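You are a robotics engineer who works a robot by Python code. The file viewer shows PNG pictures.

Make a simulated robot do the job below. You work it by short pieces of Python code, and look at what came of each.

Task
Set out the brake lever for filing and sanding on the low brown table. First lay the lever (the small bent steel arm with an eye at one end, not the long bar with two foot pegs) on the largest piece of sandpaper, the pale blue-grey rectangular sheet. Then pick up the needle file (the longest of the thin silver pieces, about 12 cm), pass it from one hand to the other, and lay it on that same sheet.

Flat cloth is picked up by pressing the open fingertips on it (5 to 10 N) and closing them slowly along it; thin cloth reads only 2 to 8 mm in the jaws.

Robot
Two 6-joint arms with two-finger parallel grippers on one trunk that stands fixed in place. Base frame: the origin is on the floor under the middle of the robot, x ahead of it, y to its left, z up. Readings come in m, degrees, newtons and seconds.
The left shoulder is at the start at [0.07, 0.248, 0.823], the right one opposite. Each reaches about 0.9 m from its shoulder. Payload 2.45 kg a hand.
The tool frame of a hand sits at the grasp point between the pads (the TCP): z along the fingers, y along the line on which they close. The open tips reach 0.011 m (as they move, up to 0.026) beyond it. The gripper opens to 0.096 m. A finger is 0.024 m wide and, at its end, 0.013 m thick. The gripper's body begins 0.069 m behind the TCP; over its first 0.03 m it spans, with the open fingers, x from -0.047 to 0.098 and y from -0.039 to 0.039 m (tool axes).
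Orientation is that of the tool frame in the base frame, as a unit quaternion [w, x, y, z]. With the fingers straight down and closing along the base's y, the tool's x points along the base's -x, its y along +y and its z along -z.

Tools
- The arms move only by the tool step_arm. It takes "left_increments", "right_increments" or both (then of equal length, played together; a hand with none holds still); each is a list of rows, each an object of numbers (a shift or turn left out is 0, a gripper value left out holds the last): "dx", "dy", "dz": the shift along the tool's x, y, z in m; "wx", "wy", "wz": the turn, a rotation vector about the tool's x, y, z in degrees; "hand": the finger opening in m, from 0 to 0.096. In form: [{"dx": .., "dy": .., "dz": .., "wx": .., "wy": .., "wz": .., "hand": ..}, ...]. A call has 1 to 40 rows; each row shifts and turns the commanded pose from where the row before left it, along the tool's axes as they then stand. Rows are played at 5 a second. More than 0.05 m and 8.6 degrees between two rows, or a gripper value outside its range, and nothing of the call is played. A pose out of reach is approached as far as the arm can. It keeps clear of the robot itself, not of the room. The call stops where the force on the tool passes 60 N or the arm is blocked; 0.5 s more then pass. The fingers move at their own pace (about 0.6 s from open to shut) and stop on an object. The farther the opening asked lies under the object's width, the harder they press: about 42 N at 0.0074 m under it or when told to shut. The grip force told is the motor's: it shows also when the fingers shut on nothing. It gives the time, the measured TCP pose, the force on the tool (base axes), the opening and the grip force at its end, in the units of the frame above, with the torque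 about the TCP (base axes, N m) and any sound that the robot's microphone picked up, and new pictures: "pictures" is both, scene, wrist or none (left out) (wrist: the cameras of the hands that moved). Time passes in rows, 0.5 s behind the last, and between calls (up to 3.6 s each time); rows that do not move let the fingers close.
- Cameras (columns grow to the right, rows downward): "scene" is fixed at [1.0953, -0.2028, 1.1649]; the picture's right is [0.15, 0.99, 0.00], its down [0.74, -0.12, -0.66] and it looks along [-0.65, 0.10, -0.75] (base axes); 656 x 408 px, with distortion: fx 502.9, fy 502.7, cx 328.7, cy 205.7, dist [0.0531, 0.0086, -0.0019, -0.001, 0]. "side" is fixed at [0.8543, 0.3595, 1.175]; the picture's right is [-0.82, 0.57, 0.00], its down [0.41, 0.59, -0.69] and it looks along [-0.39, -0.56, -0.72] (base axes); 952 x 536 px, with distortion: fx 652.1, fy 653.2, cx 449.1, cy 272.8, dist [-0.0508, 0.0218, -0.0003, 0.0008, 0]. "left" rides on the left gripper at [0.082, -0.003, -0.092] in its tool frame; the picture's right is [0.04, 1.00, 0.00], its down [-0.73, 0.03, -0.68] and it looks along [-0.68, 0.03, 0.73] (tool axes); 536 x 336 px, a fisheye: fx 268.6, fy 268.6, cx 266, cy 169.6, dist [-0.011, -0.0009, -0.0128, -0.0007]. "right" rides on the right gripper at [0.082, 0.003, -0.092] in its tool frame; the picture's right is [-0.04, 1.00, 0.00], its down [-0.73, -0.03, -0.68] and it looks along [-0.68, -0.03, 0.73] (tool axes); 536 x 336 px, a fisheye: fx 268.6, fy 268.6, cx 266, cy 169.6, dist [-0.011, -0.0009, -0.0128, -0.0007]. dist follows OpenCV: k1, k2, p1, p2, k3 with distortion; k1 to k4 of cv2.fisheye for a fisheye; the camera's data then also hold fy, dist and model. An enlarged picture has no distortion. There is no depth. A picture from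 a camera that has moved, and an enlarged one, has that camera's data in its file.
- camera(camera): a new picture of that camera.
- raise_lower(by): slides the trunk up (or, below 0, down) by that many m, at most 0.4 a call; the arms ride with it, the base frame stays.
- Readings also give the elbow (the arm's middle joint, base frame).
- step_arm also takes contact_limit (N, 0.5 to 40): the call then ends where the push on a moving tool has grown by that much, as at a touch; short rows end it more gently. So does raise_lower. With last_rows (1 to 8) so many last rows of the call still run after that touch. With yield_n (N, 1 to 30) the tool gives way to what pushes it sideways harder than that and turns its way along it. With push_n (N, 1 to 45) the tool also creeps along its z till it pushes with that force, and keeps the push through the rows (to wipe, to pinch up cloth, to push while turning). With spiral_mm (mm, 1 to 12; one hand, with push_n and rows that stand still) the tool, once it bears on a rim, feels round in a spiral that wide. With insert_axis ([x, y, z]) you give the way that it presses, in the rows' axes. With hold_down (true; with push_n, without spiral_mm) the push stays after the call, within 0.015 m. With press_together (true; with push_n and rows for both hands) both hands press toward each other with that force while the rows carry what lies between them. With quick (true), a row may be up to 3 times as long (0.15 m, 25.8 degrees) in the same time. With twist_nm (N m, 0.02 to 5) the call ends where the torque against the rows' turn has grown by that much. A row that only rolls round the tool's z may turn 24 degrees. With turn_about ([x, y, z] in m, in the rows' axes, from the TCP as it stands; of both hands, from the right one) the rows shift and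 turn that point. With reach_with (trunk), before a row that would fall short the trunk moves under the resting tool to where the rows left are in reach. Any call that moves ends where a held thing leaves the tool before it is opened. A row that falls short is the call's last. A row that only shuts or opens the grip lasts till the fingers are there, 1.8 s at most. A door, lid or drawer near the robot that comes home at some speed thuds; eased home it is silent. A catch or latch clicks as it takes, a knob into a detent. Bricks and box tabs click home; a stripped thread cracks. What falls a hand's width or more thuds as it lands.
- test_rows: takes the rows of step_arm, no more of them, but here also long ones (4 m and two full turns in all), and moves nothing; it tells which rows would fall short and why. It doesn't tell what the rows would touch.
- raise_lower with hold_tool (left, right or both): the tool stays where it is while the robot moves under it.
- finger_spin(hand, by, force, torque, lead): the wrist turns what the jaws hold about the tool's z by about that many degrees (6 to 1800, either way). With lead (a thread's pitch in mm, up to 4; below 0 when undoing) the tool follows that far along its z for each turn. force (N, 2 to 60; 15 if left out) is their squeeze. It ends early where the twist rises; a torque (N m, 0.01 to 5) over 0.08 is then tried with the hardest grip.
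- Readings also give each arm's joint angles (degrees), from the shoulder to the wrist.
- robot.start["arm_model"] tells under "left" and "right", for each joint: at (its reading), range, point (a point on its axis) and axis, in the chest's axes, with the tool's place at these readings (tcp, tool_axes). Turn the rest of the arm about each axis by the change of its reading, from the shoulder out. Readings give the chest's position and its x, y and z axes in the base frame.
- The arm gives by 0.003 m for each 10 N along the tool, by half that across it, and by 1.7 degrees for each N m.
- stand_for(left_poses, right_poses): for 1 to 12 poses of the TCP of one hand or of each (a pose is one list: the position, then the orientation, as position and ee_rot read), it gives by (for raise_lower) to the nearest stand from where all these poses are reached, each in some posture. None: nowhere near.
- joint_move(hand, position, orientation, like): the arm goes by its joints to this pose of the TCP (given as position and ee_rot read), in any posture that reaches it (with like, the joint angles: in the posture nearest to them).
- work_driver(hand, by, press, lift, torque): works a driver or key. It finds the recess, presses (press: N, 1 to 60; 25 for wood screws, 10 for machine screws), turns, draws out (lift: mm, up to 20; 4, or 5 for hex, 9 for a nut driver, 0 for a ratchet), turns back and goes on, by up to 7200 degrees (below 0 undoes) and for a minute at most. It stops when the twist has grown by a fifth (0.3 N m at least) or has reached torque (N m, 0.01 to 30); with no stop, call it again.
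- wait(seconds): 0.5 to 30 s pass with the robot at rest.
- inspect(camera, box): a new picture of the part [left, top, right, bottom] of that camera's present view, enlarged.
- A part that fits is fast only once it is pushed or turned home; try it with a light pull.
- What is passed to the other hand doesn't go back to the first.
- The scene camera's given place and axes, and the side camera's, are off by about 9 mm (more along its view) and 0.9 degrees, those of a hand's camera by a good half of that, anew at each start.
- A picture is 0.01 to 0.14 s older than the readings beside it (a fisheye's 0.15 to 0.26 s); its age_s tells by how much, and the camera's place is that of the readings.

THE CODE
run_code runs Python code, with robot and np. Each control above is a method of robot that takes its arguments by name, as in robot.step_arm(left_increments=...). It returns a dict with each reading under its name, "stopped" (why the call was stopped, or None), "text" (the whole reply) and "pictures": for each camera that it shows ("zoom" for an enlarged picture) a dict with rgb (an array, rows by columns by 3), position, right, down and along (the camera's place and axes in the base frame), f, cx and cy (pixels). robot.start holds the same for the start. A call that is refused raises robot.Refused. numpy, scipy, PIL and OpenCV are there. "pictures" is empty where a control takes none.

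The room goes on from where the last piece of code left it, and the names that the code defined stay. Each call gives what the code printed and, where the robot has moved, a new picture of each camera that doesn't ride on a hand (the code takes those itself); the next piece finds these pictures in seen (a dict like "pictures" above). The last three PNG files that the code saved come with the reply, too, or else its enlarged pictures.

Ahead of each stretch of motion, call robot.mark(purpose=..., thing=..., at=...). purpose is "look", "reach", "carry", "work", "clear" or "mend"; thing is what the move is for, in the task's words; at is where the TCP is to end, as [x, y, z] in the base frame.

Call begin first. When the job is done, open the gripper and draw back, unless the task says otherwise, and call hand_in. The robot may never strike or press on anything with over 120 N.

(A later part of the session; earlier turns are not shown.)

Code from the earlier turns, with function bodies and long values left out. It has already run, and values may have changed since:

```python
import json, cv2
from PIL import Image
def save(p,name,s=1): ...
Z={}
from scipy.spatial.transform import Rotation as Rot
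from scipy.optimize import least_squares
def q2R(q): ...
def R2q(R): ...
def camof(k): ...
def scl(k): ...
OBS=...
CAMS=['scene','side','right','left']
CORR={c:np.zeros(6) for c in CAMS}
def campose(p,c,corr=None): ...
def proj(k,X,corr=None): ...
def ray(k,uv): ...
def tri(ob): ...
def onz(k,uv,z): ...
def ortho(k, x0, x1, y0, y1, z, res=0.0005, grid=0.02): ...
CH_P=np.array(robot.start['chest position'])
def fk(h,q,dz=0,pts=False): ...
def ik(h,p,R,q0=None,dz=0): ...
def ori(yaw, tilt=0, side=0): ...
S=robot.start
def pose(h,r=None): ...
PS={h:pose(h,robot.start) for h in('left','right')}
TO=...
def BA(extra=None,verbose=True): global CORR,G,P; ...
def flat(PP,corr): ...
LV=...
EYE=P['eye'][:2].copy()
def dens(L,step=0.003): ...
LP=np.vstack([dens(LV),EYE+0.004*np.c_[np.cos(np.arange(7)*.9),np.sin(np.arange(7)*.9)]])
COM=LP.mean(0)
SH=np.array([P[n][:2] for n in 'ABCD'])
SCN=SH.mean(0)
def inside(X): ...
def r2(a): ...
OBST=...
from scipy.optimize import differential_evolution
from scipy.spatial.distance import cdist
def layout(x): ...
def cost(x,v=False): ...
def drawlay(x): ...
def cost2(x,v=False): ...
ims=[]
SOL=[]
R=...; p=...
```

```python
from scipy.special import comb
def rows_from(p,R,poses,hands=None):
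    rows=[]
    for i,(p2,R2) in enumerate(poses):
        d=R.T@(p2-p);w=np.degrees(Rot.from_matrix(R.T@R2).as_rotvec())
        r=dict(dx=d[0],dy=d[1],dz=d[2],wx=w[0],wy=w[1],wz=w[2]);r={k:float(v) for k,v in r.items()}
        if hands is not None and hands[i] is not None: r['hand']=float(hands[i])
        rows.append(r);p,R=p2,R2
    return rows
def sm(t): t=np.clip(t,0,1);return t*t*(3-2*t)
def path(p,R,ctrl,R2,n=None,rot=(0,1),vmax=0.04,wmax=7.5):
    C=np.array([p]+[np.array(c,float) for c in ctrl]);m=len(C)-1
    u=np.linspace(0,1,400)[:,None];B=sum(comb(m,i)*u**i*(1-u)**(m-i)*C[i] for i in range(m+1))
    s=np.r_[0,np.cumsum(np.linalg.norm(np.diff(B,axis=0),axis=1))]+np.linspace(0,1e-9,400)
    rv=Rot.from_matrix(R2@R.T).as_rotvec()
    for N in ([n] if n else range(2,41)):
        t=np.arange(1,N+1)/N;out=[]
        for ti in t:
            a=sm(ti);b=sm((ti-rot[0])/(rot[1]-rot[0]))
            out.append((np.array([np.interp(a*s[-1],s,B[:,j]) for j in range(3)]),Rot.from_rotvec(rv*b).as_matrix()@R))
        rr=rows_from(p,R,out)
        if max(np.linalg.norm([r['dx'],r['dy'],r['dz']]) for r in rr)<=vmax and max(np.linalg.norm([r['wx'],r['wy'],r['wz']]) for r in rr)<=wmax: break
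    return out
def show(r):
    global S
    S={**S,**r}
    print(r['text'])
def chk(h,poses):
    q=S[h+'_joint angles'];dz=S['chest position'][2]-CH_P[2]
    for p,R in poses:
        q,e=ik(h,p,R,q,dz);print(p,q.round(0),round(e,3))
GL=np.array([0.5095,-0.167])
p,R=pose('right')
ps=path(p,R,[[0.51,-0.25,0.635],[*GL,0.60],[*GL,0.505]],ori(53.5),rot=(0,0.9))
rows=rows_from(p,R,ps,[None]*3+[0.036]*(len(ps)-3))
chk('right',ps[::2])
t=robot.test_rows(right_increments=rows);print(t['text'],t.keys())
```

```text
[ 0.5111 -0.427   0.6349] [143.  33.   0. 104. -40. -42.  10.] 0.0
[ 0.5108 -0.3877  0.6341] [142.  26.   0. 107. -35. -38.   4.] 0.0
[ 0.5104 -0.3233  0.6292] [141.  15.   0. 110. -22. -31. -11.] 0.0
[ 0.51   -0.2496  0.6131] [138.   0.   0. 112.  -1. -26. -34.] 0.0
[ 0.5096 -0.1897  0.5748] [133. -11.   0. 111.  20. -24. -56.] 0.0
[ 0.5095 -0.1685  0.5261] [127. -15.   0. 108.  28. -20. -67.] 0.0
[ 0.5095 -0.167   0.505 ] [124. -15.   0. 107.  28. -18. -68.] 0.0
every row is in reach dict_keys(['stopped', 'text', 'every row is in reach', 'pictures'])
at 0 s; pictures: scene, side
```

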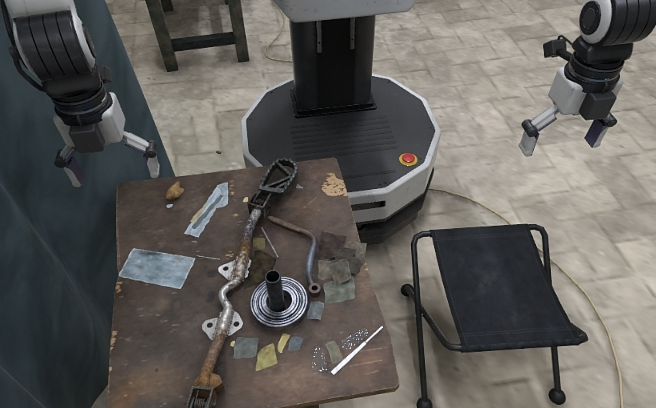

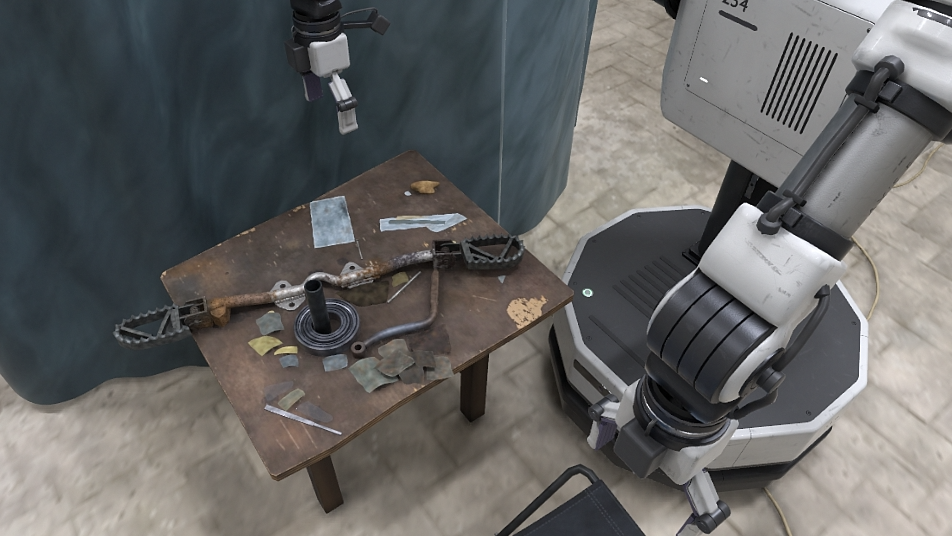

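```python
robot.mark(purpose='reach',thing='brake lever',at=[0.5095,-0.167,0.457])
show(robot.step_arm(right_increments=rows))
PH1=pose('right');OP1=S['right_opening']
Z['r_h1']=robot.inspect(camera='right',box=[150,10,400,260])['pictures']['zoom']
Z['sc_h1']=robot.inspect(camera='scene',box=[230,170,390,310])['pictures']['zoom']
Z['sd_h1']=robot.inspect(camera='side',box=[300,210,560,380])['pictures']['zoom']
save(Z['r_h1'],'a.png',2);save(Z['sc_h1'],'b.png',1.5);save(Z['sd_h1'],'c.png')
```

```text
time_s: 3.6
left_position: [0.563, 0.2486, 0.6332]
left_ee_rot: [-0.001, 0.0, 1.0, 0.001]
left_force: [0.7, -0.5, -0.5]
left_torque: [0.01, -0.02, -0.01]
left_opening: 0.0961
left_finger_force: 0.0
left_joint angles: [136.6, 0.0, 0.0, 100.4, -0.1, -36.1, 0.1]
left_elbow: [0.3505, 0.2474, 1.0737]
right_position: [0.5089, -0.1674, 0.5053]
right_ee_rot: [0.0, -0.451, 0.893, -0.001]
right_force: [-0.6, -0.3, 1.1]
right_torque: [0.0, 0.02, 0.0]
right_opening: 0.0363
right_finger_force: 0.0
right_joint angles: [124.5, -15.2, 0.0, 108.3, 30.0, -17.2, -69.8]
right_elbow: [0.3867, -0.1498, 1.0025]
right joints allow a turn about the tool's z of: [240.0, -100.0]
trunk travel left (down, up): [-0.308, 0.532]
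chest position: [0.0038, 0.0005, 0.8236]
chest axes: [[1.0, 0.0, -0.0041], [0.0, 1.0, -0.0004], [0.0041, 0.0004, 1.0]]
at 4 s; pictures: scene, side, a.png, b.png, c.png
```

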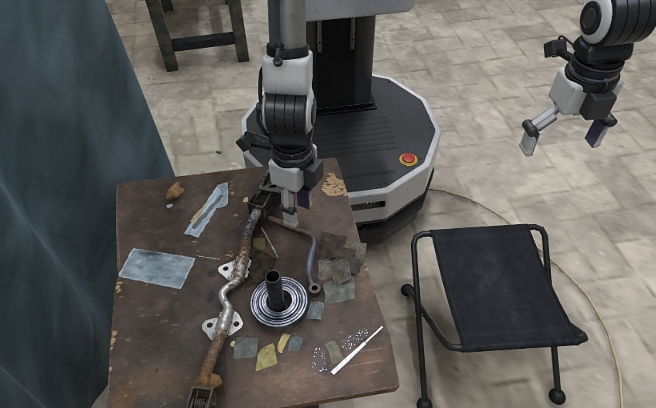

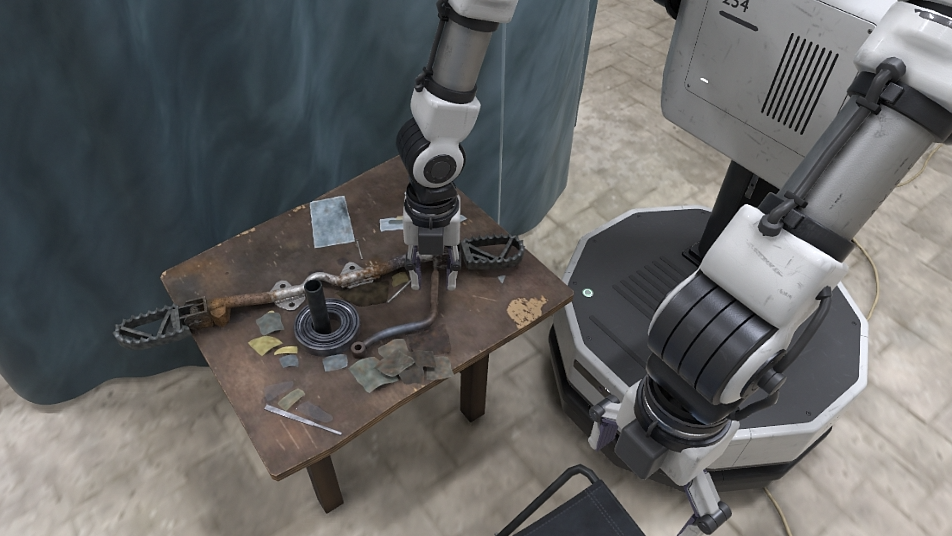

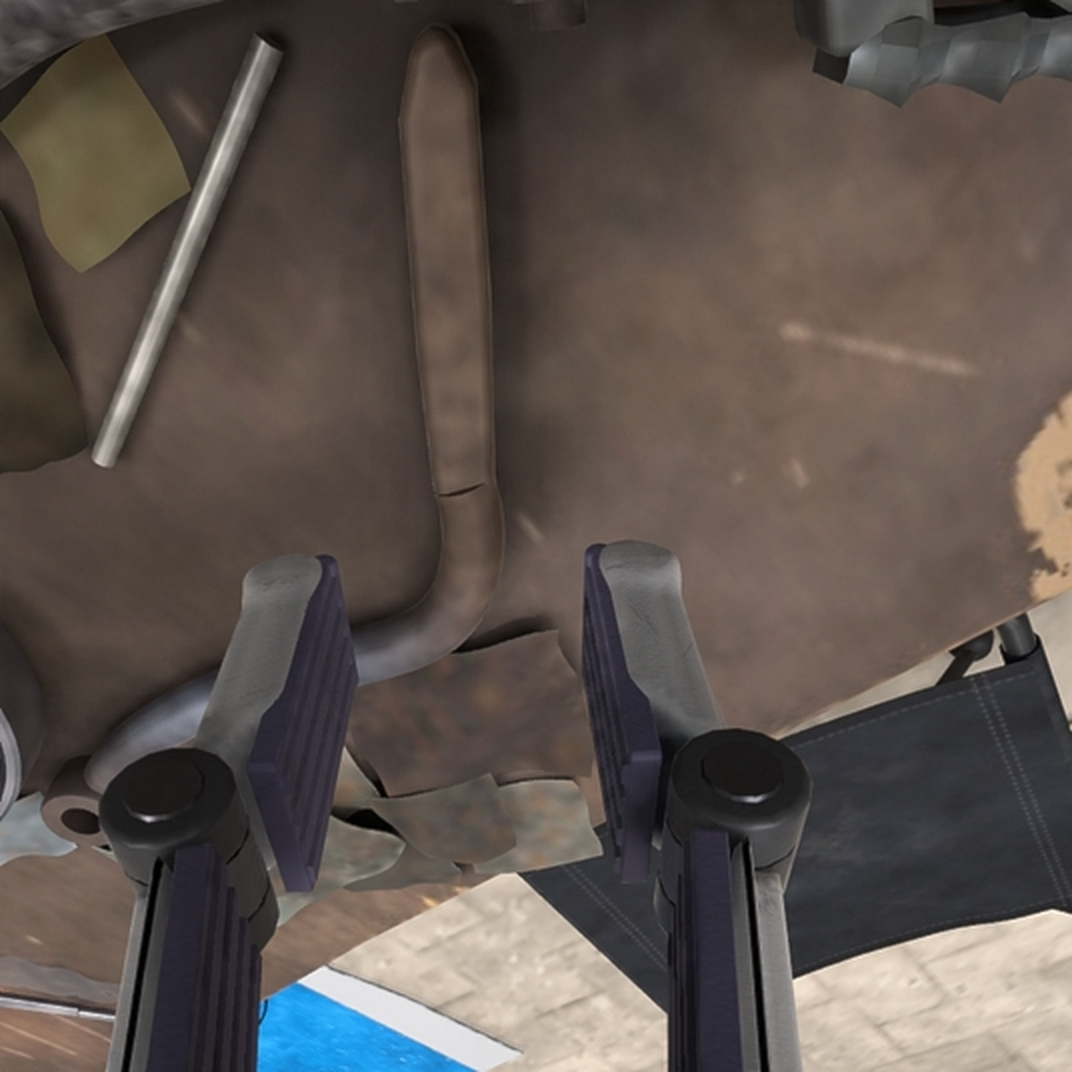

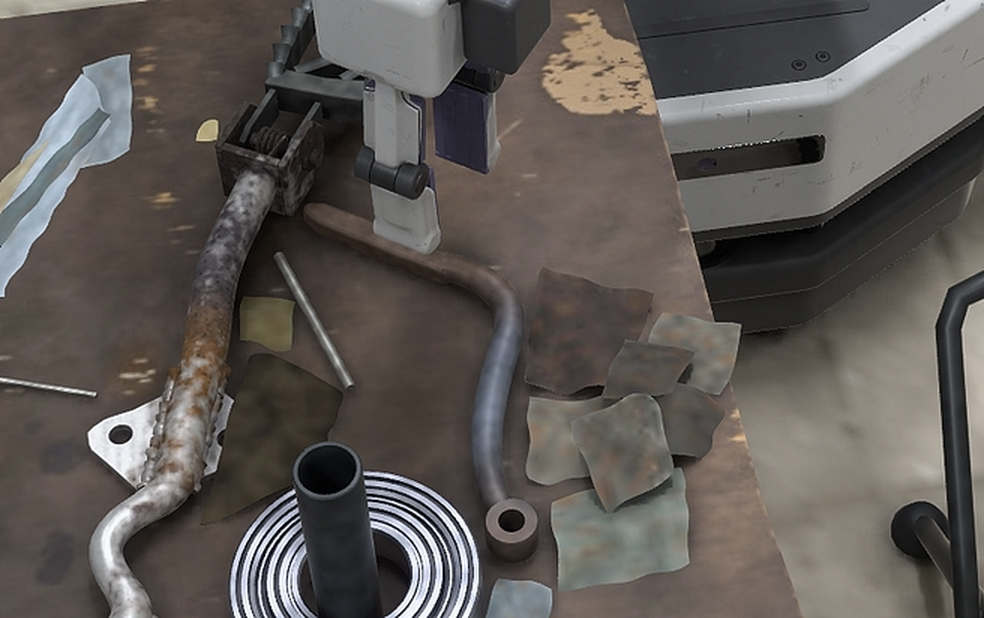

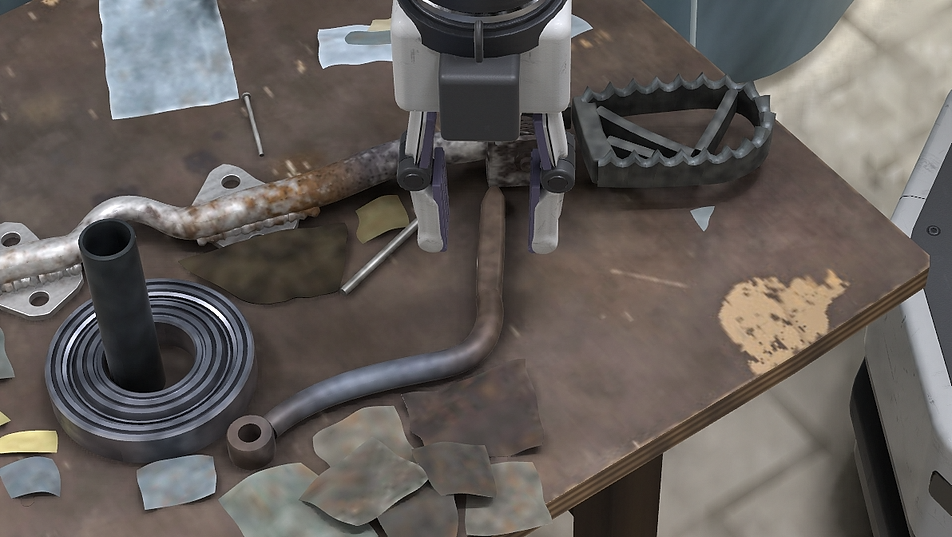

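```python
for n,uv in dict(rodend=(103,463),rodend2=(268,43),eye=(80,822),brown=(558,630),pile=(602,855)).items():
    print(n,proj('r_h1',P[n]),uv);OBS[n]['r_h1']=uv
OBS['ol1']=dict(r_h1=(82,272),sc_lever=(266,277),sd_lever=(472,180))
OBS['ol2']=dict(r_h1=(190,189),sc_lever=(269,214),sd_lever=(529,157))
BA(flat)
def intool(k,uv,PH,ax,val):
    p,R=PH;o,d=ray(k,uv);o=R.T@(o-p);d=R.T@d;return o+d*(val-o[ax])/d[ax]
for uv,x in(((335,556),.012),((359,684),-.012),((585,545),.012),((583,675),-.012),((160,785),.0134),((740,768),.0134)): print(intool('r_h1',uv,PH1,0,x))
for uv in((435,490),(497,485),(440,550),(505,545),(415,330),(492,330)):
    X=onz('r_h1',uv,0.437);print(X,PH1[1].T@(X-PH1[0]))
print('seam top',tri(dict(r_h1=(462,491),r_lever=(486,546))))
```

```text
rodend [ 98.397  450.8593] (103, 463)
rodend2 [264.1593  37.9916] (268, 43)
eye [ 78.559 813.988] (80, 822)
brown [549.1042 626.4403] (558, 630)
pile [597.8907 844.9795] (602, 855)
scene [ 2.092   5.6503 -2.1392] [ 0.4294 -0.1139  0.8264]
side [-0.6701  0.6826  3.5641] [-0.3875  0.295   0.3755]
right [ 5.0271 -4.0223 -0.1119] [ 0.2602 -0.1798  0.4454]
left [ 5.6904  1.0891 11.6792] [ 0.1498 -0.5365 -0.0401]
[ 0.0122  0.0484  0.0108  0.0097  0.0488 -0.0331  0.0135  0.061  -0.0363] [2.  2.2 1.7 3.3 0.8 1.1 2.9 0.9 2.6 1.3 2.4 0.5 0.9 4.8 2.7 1.7 1.9 1.8 2.2 1.8 0.4 1.8 2.9 0.8 0.7 1.5 2.1 3.2 2.3 2.8]
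A [ 0.4941 -0.4675  0.4304] [0.0006 0.0005 0.0012] [0.4, 0.4, 0.1]
B [ 0.5356 -0.3579  0.4303] [0.0005 0.0004 0.0012] [0.6, 0.6, 0.8]
C [ 0.5961 -0.3818  0.4304] [0.0006 0.0005 0.0012] [0.6, 0.6, 0.4]
D [ 0.5501 -0.4875  0.4302] [0.0006 0.0005 0.0012] [0.9, 1.2, 1.1]
nailtip [ 0.5472 -0.3137  0.4316] [0.0005 0.0004 0.0013] [0.8, 0.8, 0.4]
nailhead [ 0.5329 -0.3547  0.433 ] [0.0005 0.0004 0.0013] [1.5, 0.6, 1.0]
hole1 [ 0.5697 -0.3049  0.4338] [0.0005 0.0004 0.0012] [0.3, 0.3, 0.3, 0.4, 0.8]
hole2 [ 0.6758 -0.333   0.4338] [0.0007 0.0007 0.0014] [0.3, 0.3]
st1 [ 0.474  -0.3792  0.4304] [0.0005 0.0004 0.0012] [0.7, 0.8, 0.1]
st2 [ 0.4883 -0.3516  0.4305] [0.0005 0.0004 0.0012] [0.6, 0.7, 0.2]
eye [ 0.6429 -0.1578  0.4446] [0.0005 0.0004 0.0011] [0.7, 0.8, 1.0, 0.4, 1.8, 1.5]
fn [ 0.7251 -0.0606  0.4321] [0.0005 0.0005 0.0012] [0.5, 1.1, 0.7]
fw1 [ 0.7847 -0.1543  0.4318] [0.0006 0.0006 0.0013] [0.4, 0.9, 0.6]
fw2 [ 0.7899 -0.1506  0.4317] [0.0006 0.0006 0.0013] [0.5, 0.9, 0.5]
fstep [ 0.7472 -0.0931  0.4323] [0.0005 0.0005 0.0012] [1.2, 0.7, 0.7]
gcorner [ 0.664  -0.0931  0.4304] [0.0005 0.0005 0.0012] [1.5, 1.9, 0.8, 1.6]
rodend [ 0.5618 -0.2119  0.4336] [0.0004 0.0004 0.0012] [2.6, 0.9, 1.4, 2.3, 2.6]
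rodend2 [ 0.4877 -0.2357  0.4328] [0.0004 0.0003 0.0013] [0.3, 0.7, 0.3]
yg [ 0.7678 -0.1323  0.4302] [0.0005 0.0005 0.0012] [1.3, 0.9, 1.3]
pile [ 0.5564 -0.0496  0.4311] [0.0005 0.0005 0.0012] [0.4, 1.4, 0.3, 1.2, 3.9]
brown [ 0.5174 -0.1256  0.4366] [0.0004 0.0005 0.0012] [3.5, 3.0, 0.7, 6.9, 2.9]
tube [ 0.6652 -0.2219  0.5276] [0.0008 0.0007 0.0015] [0.2, 0.3]
ltip [ 0.4674 -0.2225  0.4372] [0.0011 0.0007 0.0018] [0.2, 0.2]
ol1 [ 0.537  -0.2345  0.4303] [0.0005 0.0004 0.0012] [0.3, 1.1, 1.1]
ol2 [ 0.5122 -0.231   0.4314] [0.0004 0.0004 0.0013] [0.4, 0.5, 0.8]
[ 0.012  -0.0166  0.0229]
[-0.012  -0.0165  0.0221]
[0.012  0.0197 0.023 ]
[-0.012   0.0199  0.0222]
[ 0.0134 -0.0298 -0.0229]
[ 0.0134  0.0322 -0.0234]
[ 0.515  -0.1681  0.437 ] [-0.0031 -0.0052  0.0683]
[ 0.505  -0.1613  0.437 ] [-0.0026  0.0068  0.0683]
[ 0.5232 -0.1572  0.437 ] [-0.0167 -0.0053  0.0683]
[ 0.5122 -0.1498  0.437 ] [-0.0162  0.0079  0.0683]
[ 0.4975 -0.193   0.437 ] [ 0.0273 -0.0059  0.0683]
[ 0.4873 -0.1847  0.437 ] [0.0267 0.0072 0.0683]
seam top [ 0.5107 -0.1655  0.4394]
at 4 s; pictures: none, as the robot has not moved
```

```python
ZT=0.430
p,R=pose('right')
tg=np.array([0.5083,-0.1686,0.4565])
ps=path(p,R,[tg],ori(53.5),n=6)
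rows=rows_from(p,R,ps)+[{},{'hand':0.0},{}]
robot.mark(purpose='reach',thing='brake lever',at=tg.tolist())
show(robot.step_arm(right_increments=rows))
PG=pose('right')
Z['r_g']=robot.inspect(camera='right',box=[130,10,380,260])['pictures']['zoom']
Z['sc_g']=robot.inspect(camera='scene',box=[230,190,380,310])['pictures']['zoom']
Z['sd_g']=robot.inspect(camera='side',box=[320,240,530,380])['pictures']['zoom']
save(Z['r_g'],'a.png',2);save(Z['sc_g'],'b.png',1.5);save(Z['sd_g'],'c.png')
```

```text
time_s: 5.8
left_position: [0.563, 0.2486, 0.6331]
left_ee_rot: [-0.001, 0.0, 1.0, 0.001]
left_force: [-0.6, -0.5, 0.3]
left_mean force: [0.01, -0.31, 0.22]
left_torque: [0.03, 0.02, 0.03]
left_opening: 0.0961
left_finger_force: 0.0
left_joint angles: [136.6, 0.0, 0.0, 100.4, -0.1, -36.1, 0.1]
left_elbow: [0.3505, 0.2474, 1.0737]
right_position: [0.508, -0.1689, 0.4565]
right_ee_rot: [-0.001, -0.451, 0.893, -0.001]
right_force: [0.3, 0.7, 0.3]
right_mean force: [0.27, -0.4, -0.02]
right_torque: [0.01, -0.17, 0.01]
right_opening: 0.0129
right_finger_force: 41.9
right_joint angles: [117.3, -14.3, 0.0, 105.1, 30.1, -12.9, -70.2]
right_elbow: [0.4066, -0.1539, 0.9624]
right joints allow a turn about the tool's z of: [240.0, -100.0]
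trunk travel left (down, up): [-0.308, 0.532]
chest position: [0.0039, 0.0006, 0.8236]
chest axes: [[1.0, 0.0, -0.0043], [0.0, 1.0, -0.0004], [0.0043, 0.0004, 1.0]]
at 6 s; pictures: scene, side, a.png, b.png, c.png
```

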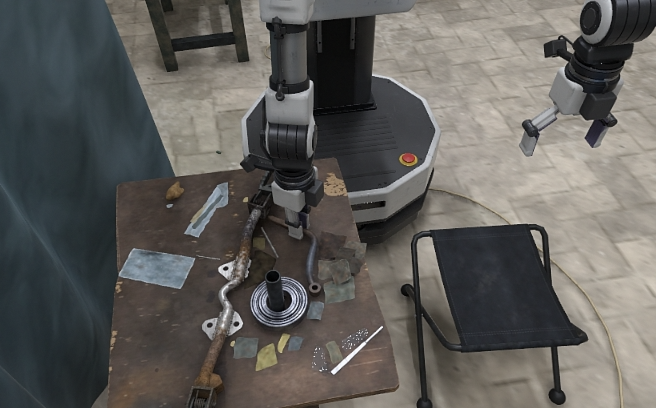

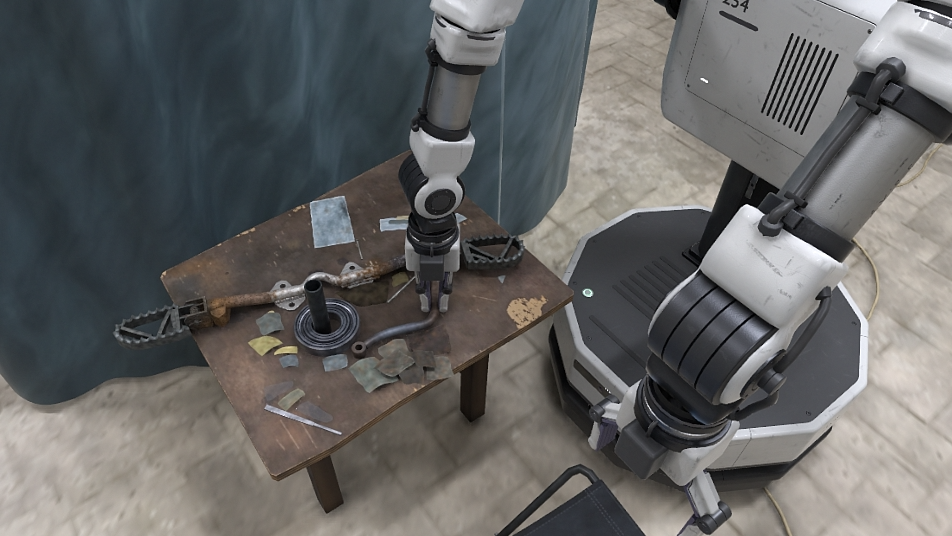

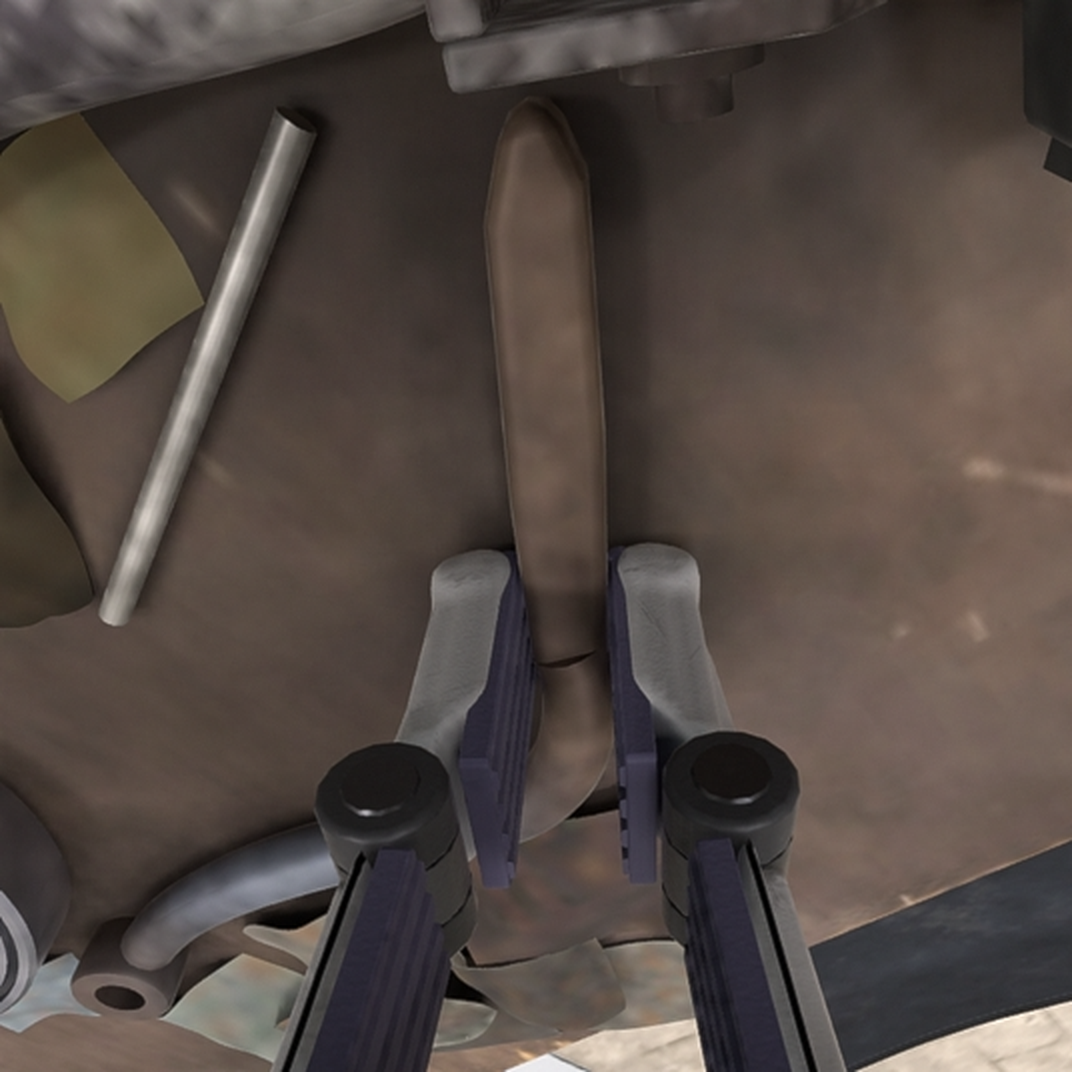

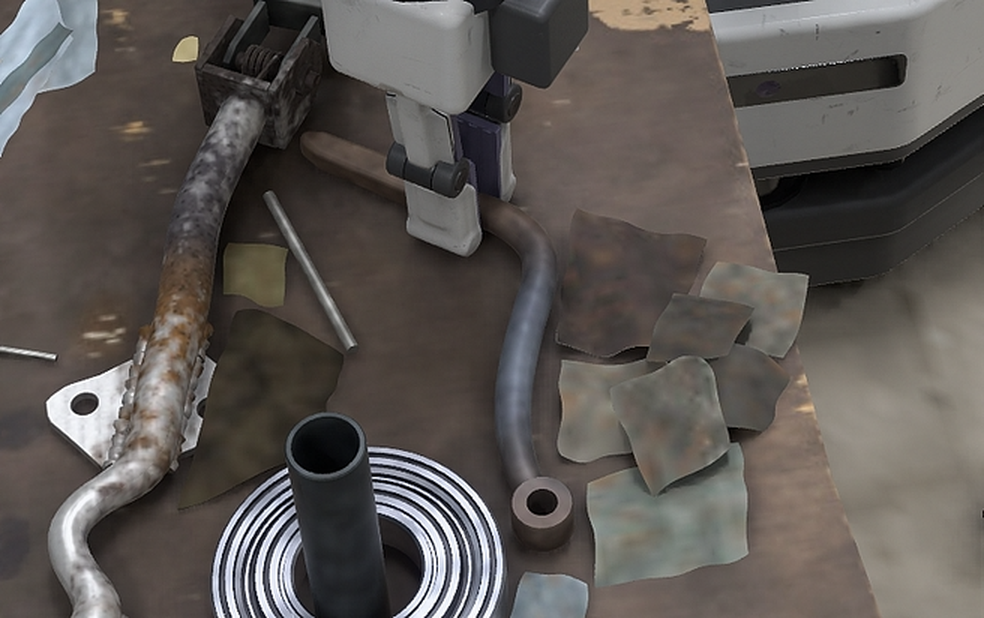

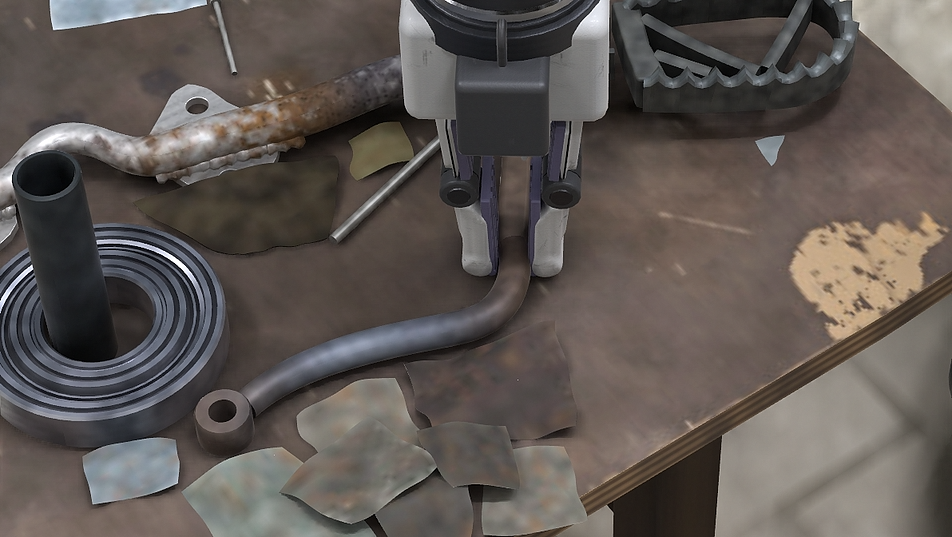

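```python
SH=np.array([P[n][:2] for n in 'ABCD']);SCN=SH.mean(0)
LPn=LP+[-0.0008,0.0006];COMn=LPn.mean(0)
ANG=16.0;CT=SCN+[0.0195,0.0265]
PL=CT+r2(ANG)@(PG[0][:2]-COMn);print(PL)
p,R=pose('right')
ps=path(p,R,[p+[0.003,0.006,0.02],p+[0.004,0.008,0.06],p+[0.004,0.002,0.105]],ori(53.5),n=7)
robot.mark(purpose='carry',thing='brake lever',at=[float(PL[0]),float(PL[1]),0.457])
show(robot.step_arm(right_increments=rows_from(p,R,ps)))
Z['r_g2']=robot.inspect(camera='right',box=[130,10,380,260])['pictures']['zoom']
Z['sc_g2']=robot.inspect(camera='scene',box=[220,140,380,290])['pictures']['zoom']
Z['sd_g2']=robot.inspect(camera='side',box=[290,180,530,360])['pictures']['zoom']
save(Z['r_g2'],'a.png',2);save(Z['sc_g2'],'b.png',1.5);save(Z['sd_g2'],'c.png')
```

```text
[ 0.5225 -0.4114]
time_s: 7.6
left_position: [0.5631, 0.2486, 0.6331]
left_ee_rot: [-0.001, 0.0, 1.0, 0.001]
left_force: [0.0, 0.4, -0.2]
left_torque: [-0.03, 0.02, 0.03]
left_opening: 0.0961
left_finger_force: 0.0
left_joint angles: [136.6, 0.0, 0.0, 100.4, -0.1, -36.1, 0.1]
left_elbow: [0.3505, 0.2474, 1.0737]
right_position: [0.5098, -0.1664, 0.563]
right_ee_rot: [0.001, -0.451, 0.893, 0.005]
right_force: [0.7, -0.9, -2.0]
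right_torque: [-0.02, 0.05, -0.03]
right_opening: 0.0129
right_finger_force: 42.4
right_joint angles: [132.6, -15.7, 0.0, 110.2, 28.1, -23.7, -67.9]
right_elbow: [0.3561, -0.1467, 1.0464]
right joints allow a turn about the tool's z of: [240.0, -100.0]
trunk travel left (down, up): [-0.308, 0.532]
chest position: [0.0038, 0.0004, 0.8236]
chest axes: [[1.0, 0.0, -0.0042], [0.0, 1.0, -0.0003], [0.0042, 0.0003, 1.0]]
at 8 s; pictures: scene, side, a.png, b.png, c.png
```

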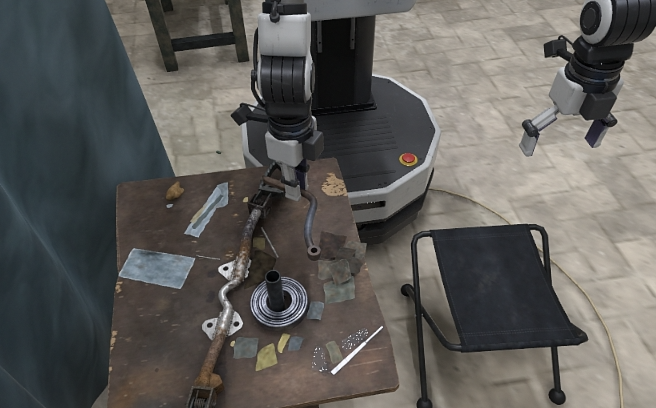

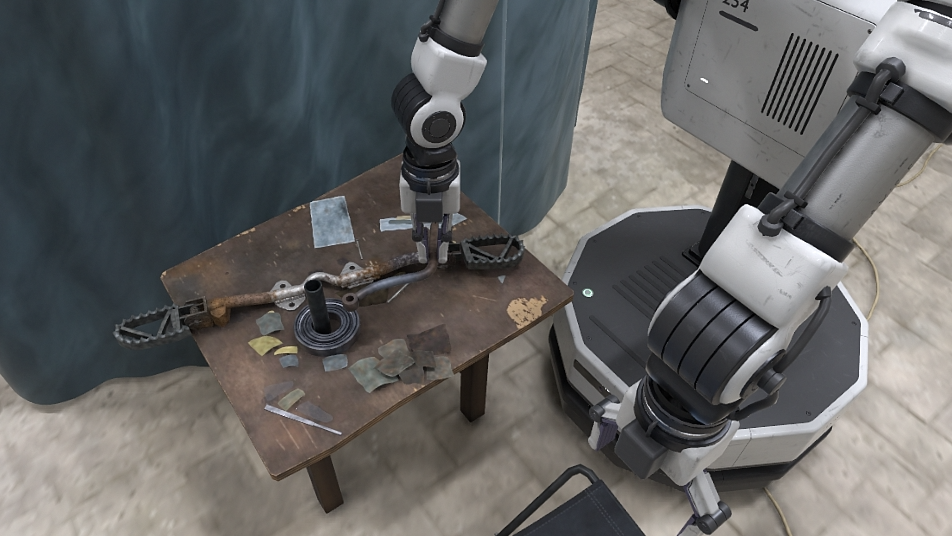

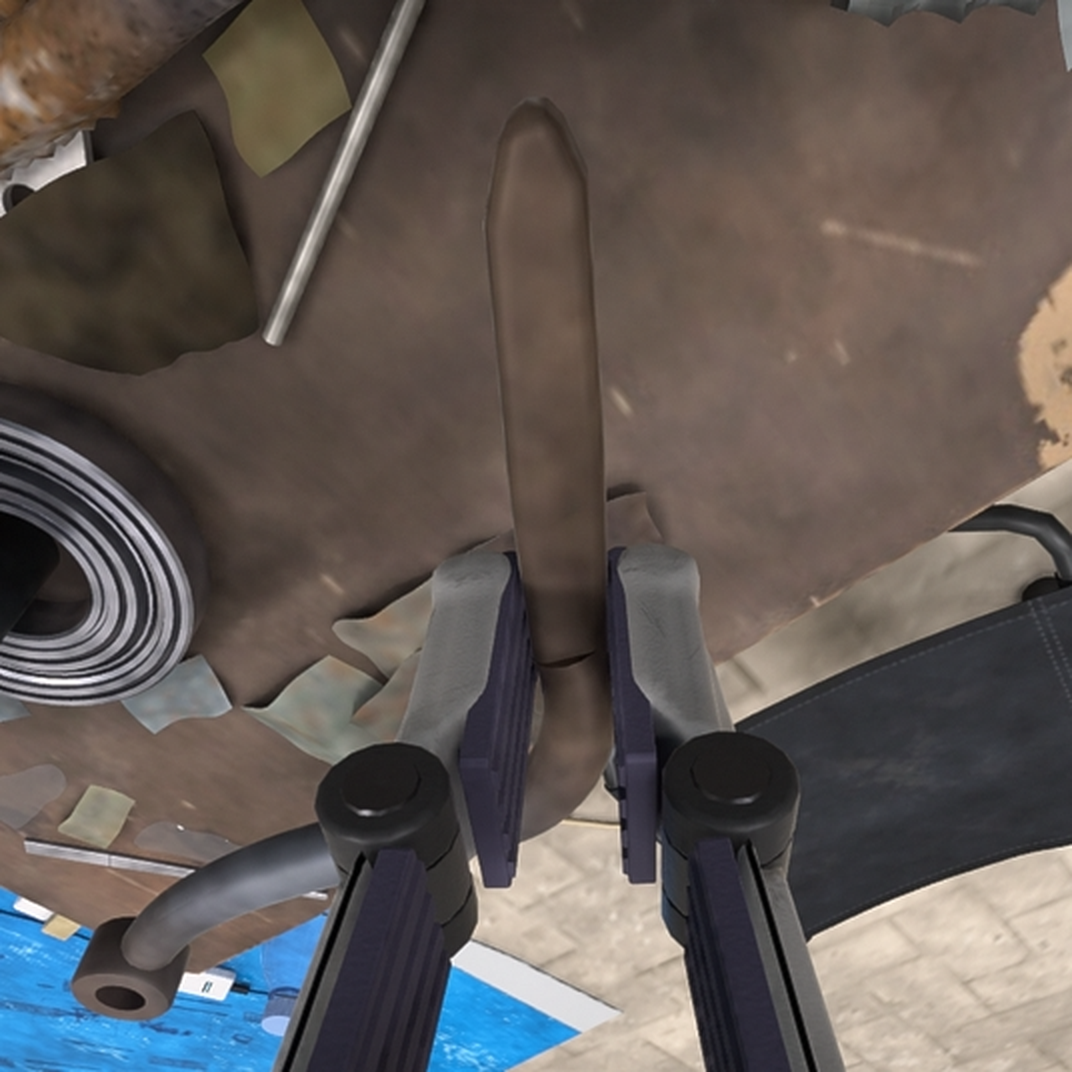

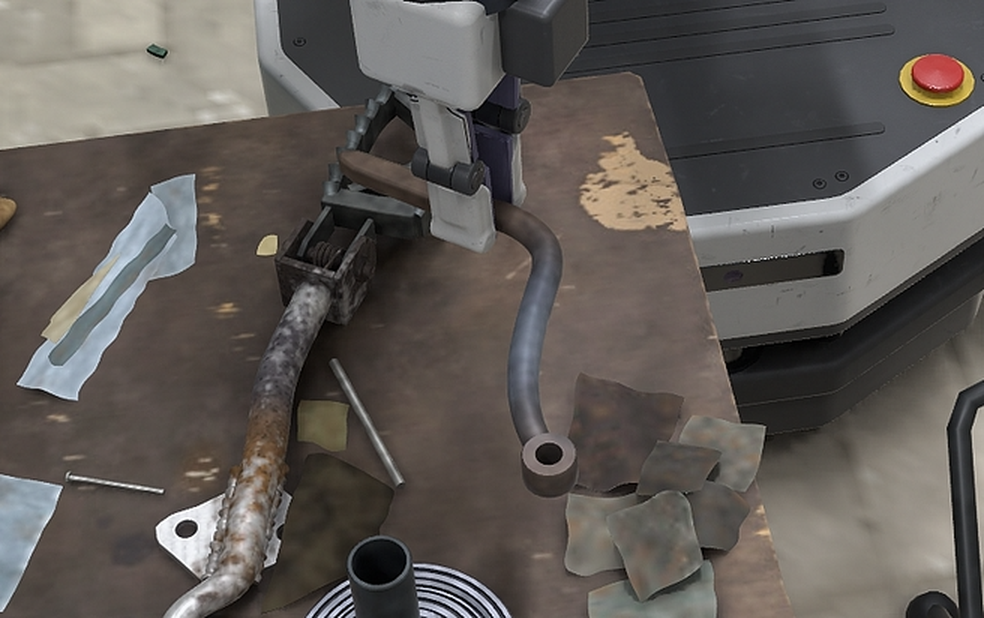

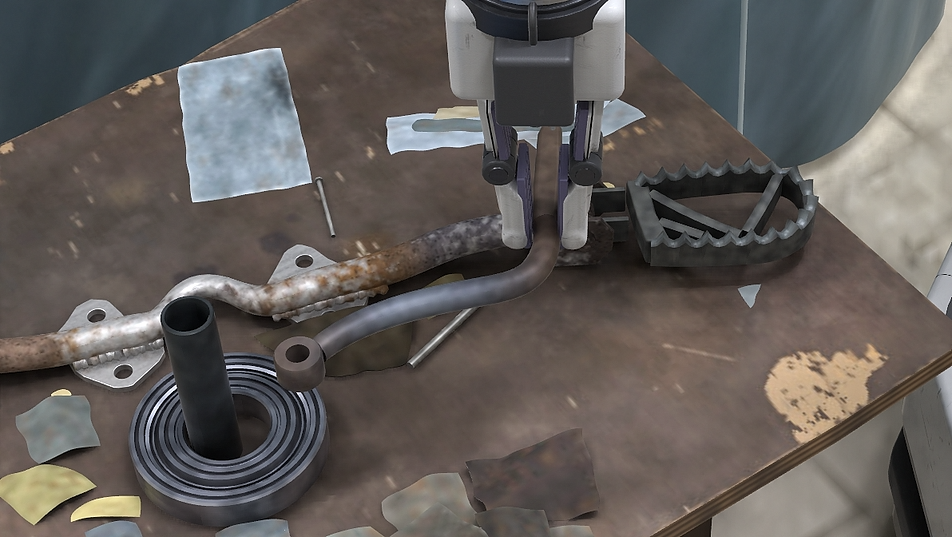

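```python
for uv in((330,0),(343,100),(328,190),(360,265),(435,335),(415,425),(413,540)):
    print(onz('r_fing',uv,0.0),onz('r_fing',uv,0.1))
for uv in((30,400),(120,368),(270,342),(740,145),(790,80)):
    print('sd',onz('sd_all',uv,0.0),onz('sd_all',uv,0.1))
Z['r_t']=robot.camera(camera='right')['pictures']['right']
Z['sc_t']=robot.inspect(camera='scene',box=[0,0,400,408])['pictures']['zoom']
Z['sd_t']=robot.inspect(camera='side',box=[0,0,700,420])['pictures']['zoom']
def enh(k,n,s):
    a=Z[k]['rgb'].astype(float);a=np.clip((a-20)*3,0,255).astype('uint8');save({'rgb':a},n,s)
enh('sc_t','a.png',1.5);enh('sd_t','b.png',1);enh('r_fing','c.png',2)
```

```text
[ 0.458 -0.629  0.   ] [ 0.4535 -0.6008  0.1   ]
[ 0.5324 -0.6384  0.    ] [ 0.5176 -0.609   0.1   ]
[ 0.6104 -0.6765  0.    ] [ 0.5848 -0.6417  0.1   ]
[ 0.6892 -0.6635  0.    ] [ 0.6527 -0.6306  0.1   ]
[ 0.7777 -0.5944  0.    ] [ 0.729 -0.571  0.1  ]
[ 0.9068 -0.6456  0.    ] [ 0.8403 -0.6151  0.1   ]
[ 1.1241 -0.6935  0.    ] [ 1.0275 -0.6564  0.1   ]
sd [ 1.1354 -0.7229  0.    ] [ 1.1114 -0.6308  0.1   ]
sd [ 1.0141 -0.7036  0.    ] [ 1.0004 -0.613   0.1   ]
sd [ 0.8153 -0.6192  0.    ] [ 0.8186 -0.5359  0.1   ]
sd [-0.0511 -0.5394  0.    ] [ 0.0261 -0.4628  0.1   ]
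sd [-0.2541 -0.6257  0.    ] [-0.1596 -0.5418  0.1   ]
at 8 s; pictures: a.png, b.png, c.png
```

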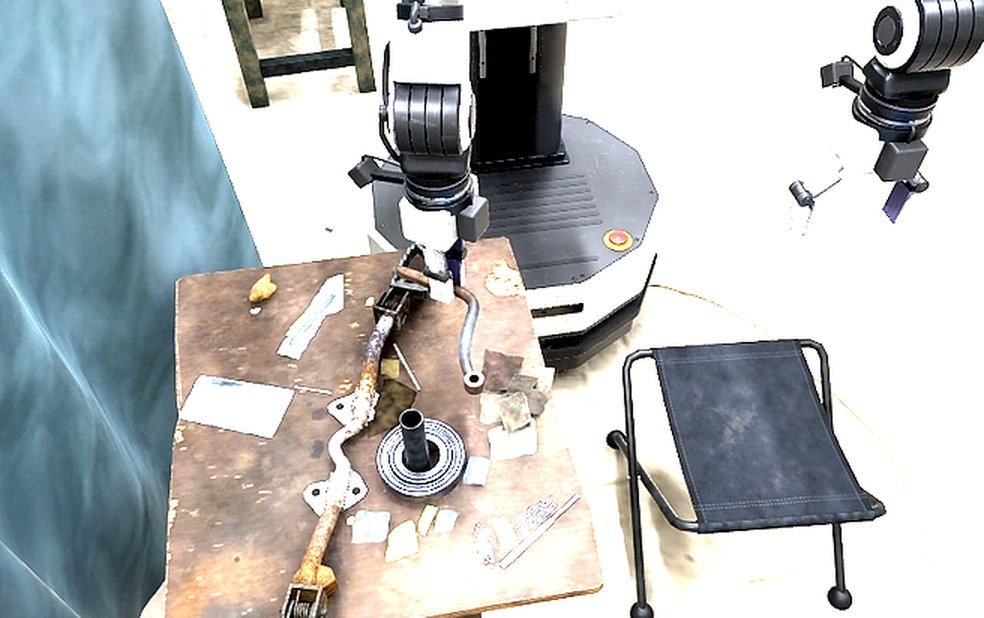

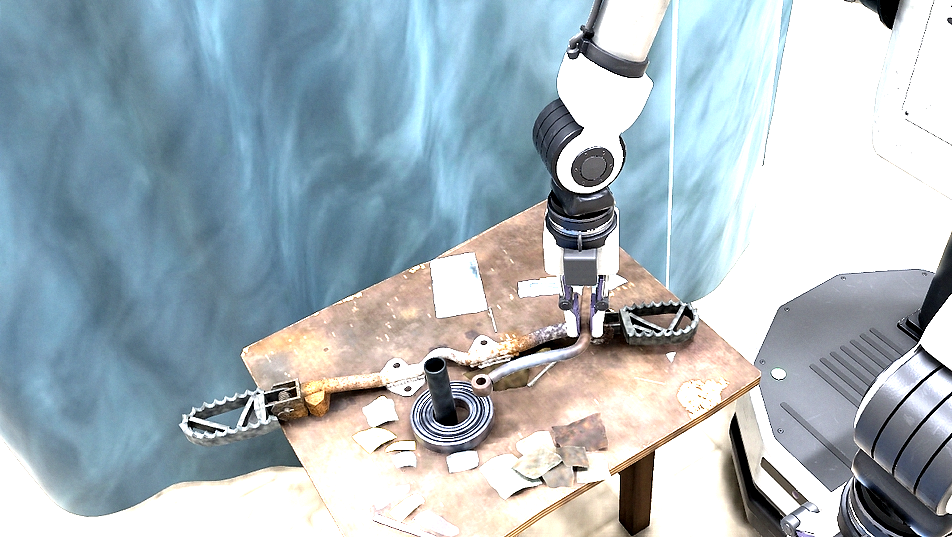

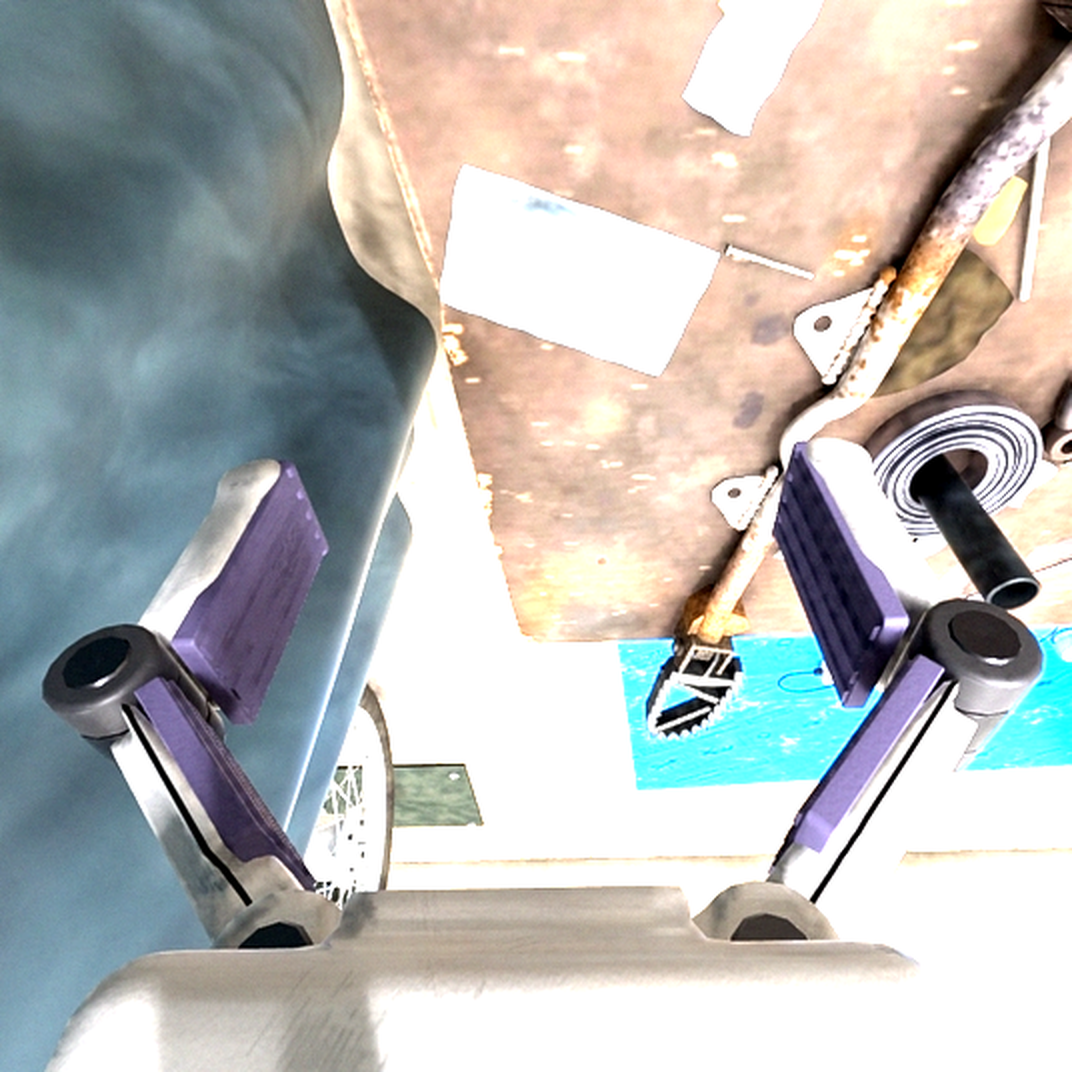

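```python
p,R=pose('right')
ps=path(p,R,[[0.507,-0.20,0.60],[0.515,-0.38,0.60],[PL[0],PL[1],0.56],[PL[0],PL[1],0.473]],ori(53.6+ANG),rot=(0.1,0.85),vmax=0.038)
print(np.array([a for a,b in ps]))
rows=rows_from(p,R,ps)
t=robot.test_rows(right_increments=rows);print(t['text'])
assert 'every row' in t['text']
robot.mark(purpose='carry',thing='brake lever',at=[float(PL[0]),float(PL[1]),0.457])
show(robot.step_arm(right_increments=rows))
PH2=pose('right')
Z['r_p']=robot.inspect(camera='right',box=[120,0,390,270])['pictures']['zoom']
Z['sc_p']=robot.inspect(camera='scene',box=[90,210,260,330])['pictures']['zoom']
Z['sd_p']=robot.inspect(camera='side',box=[220,165,440,300])['pictures']['zoom']
save(Z['r_p'],'a.png',2);save(Z['sc_p'],'b.png',1.5);save(Z['sd_p'],'c.png')
for n in 'ABCD': print(n,proj('r_p',P[n]))
```

```text
[[ 0.5096 -0.1703  0.5666]
 [ 0.5093 -0.1833  0.5739]
 [ 0.5095 -0.205   0.5807]
 [ 0.5102 -0.2334  0.5855]
 [ 0.5115 -0.2664  0.5872]
 [ 0.5133 -0.3021  0.5851]
 [ 0.5155 -0.3379  0.578 ]
 [ 0.5179 -0.3706  0.5639]
 [ 0.5203 -0.3947  0.5416]
 [ 0.5218 -0.4067  0.5156]
 [ 0.5224 -0.4106  0.4933]
 [ 0.5225 -0.4113  0.4784]
 [ 0.5225 -0.4114  0.473 ]]
every row is in reach
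time_s: 11.2
left_position: [0.5626, 0.2475, 0.6334]
left_ee_rot: [-0.001, 0.0, 1.0, 0.002]
left_force: [-0.3, 1.0, 0.4]
left_torque: [0.02, 0.02, 0.01]
left_opening: 0.0961
left_finger_force: 0.0
left_joint angles: [136.6, 0.0, 0.0, 100.4, -0.1, -36.1, 0.1]
left_elbow: [0.3505, 0.2474, 1.0737]
right_position: [0.5231, -0.4113, 0.4736]
right_ee_rot: [0.0, -0.569, 0.822, -0.004]
right_force: [0.6, -0.1, -2.2]
right_torque: [-0.06, 0.02, 0.0]
right_opening: 0.0129
right_finger_force: 41.9
right_joint angles: [119.4, 26.5, 0.0, 98.5, -37.0, -21.8, -58.2]
right_elbow: [0.3774, -0.4152, 0.9613]
right joints allow a turn about the tool's z of: [230.0, -110.0]
trunk travel left (down, up): [-0.308, 0.532]
chest position: [0.0034, -0.0009, 0.8241]
chest axes: [[1.0, 0.0, -0.0044], [0.0, 1.0, 0.0009], [0.0044, -0.0009, 1.0]]
A [598.7961 171.4026]
B [617.3398 752.0588]
C [346.3347 757.2761]
D [186.4148 202.0747]
at 11 s; pictures: scene, side, a.png, b.png, c.png
```

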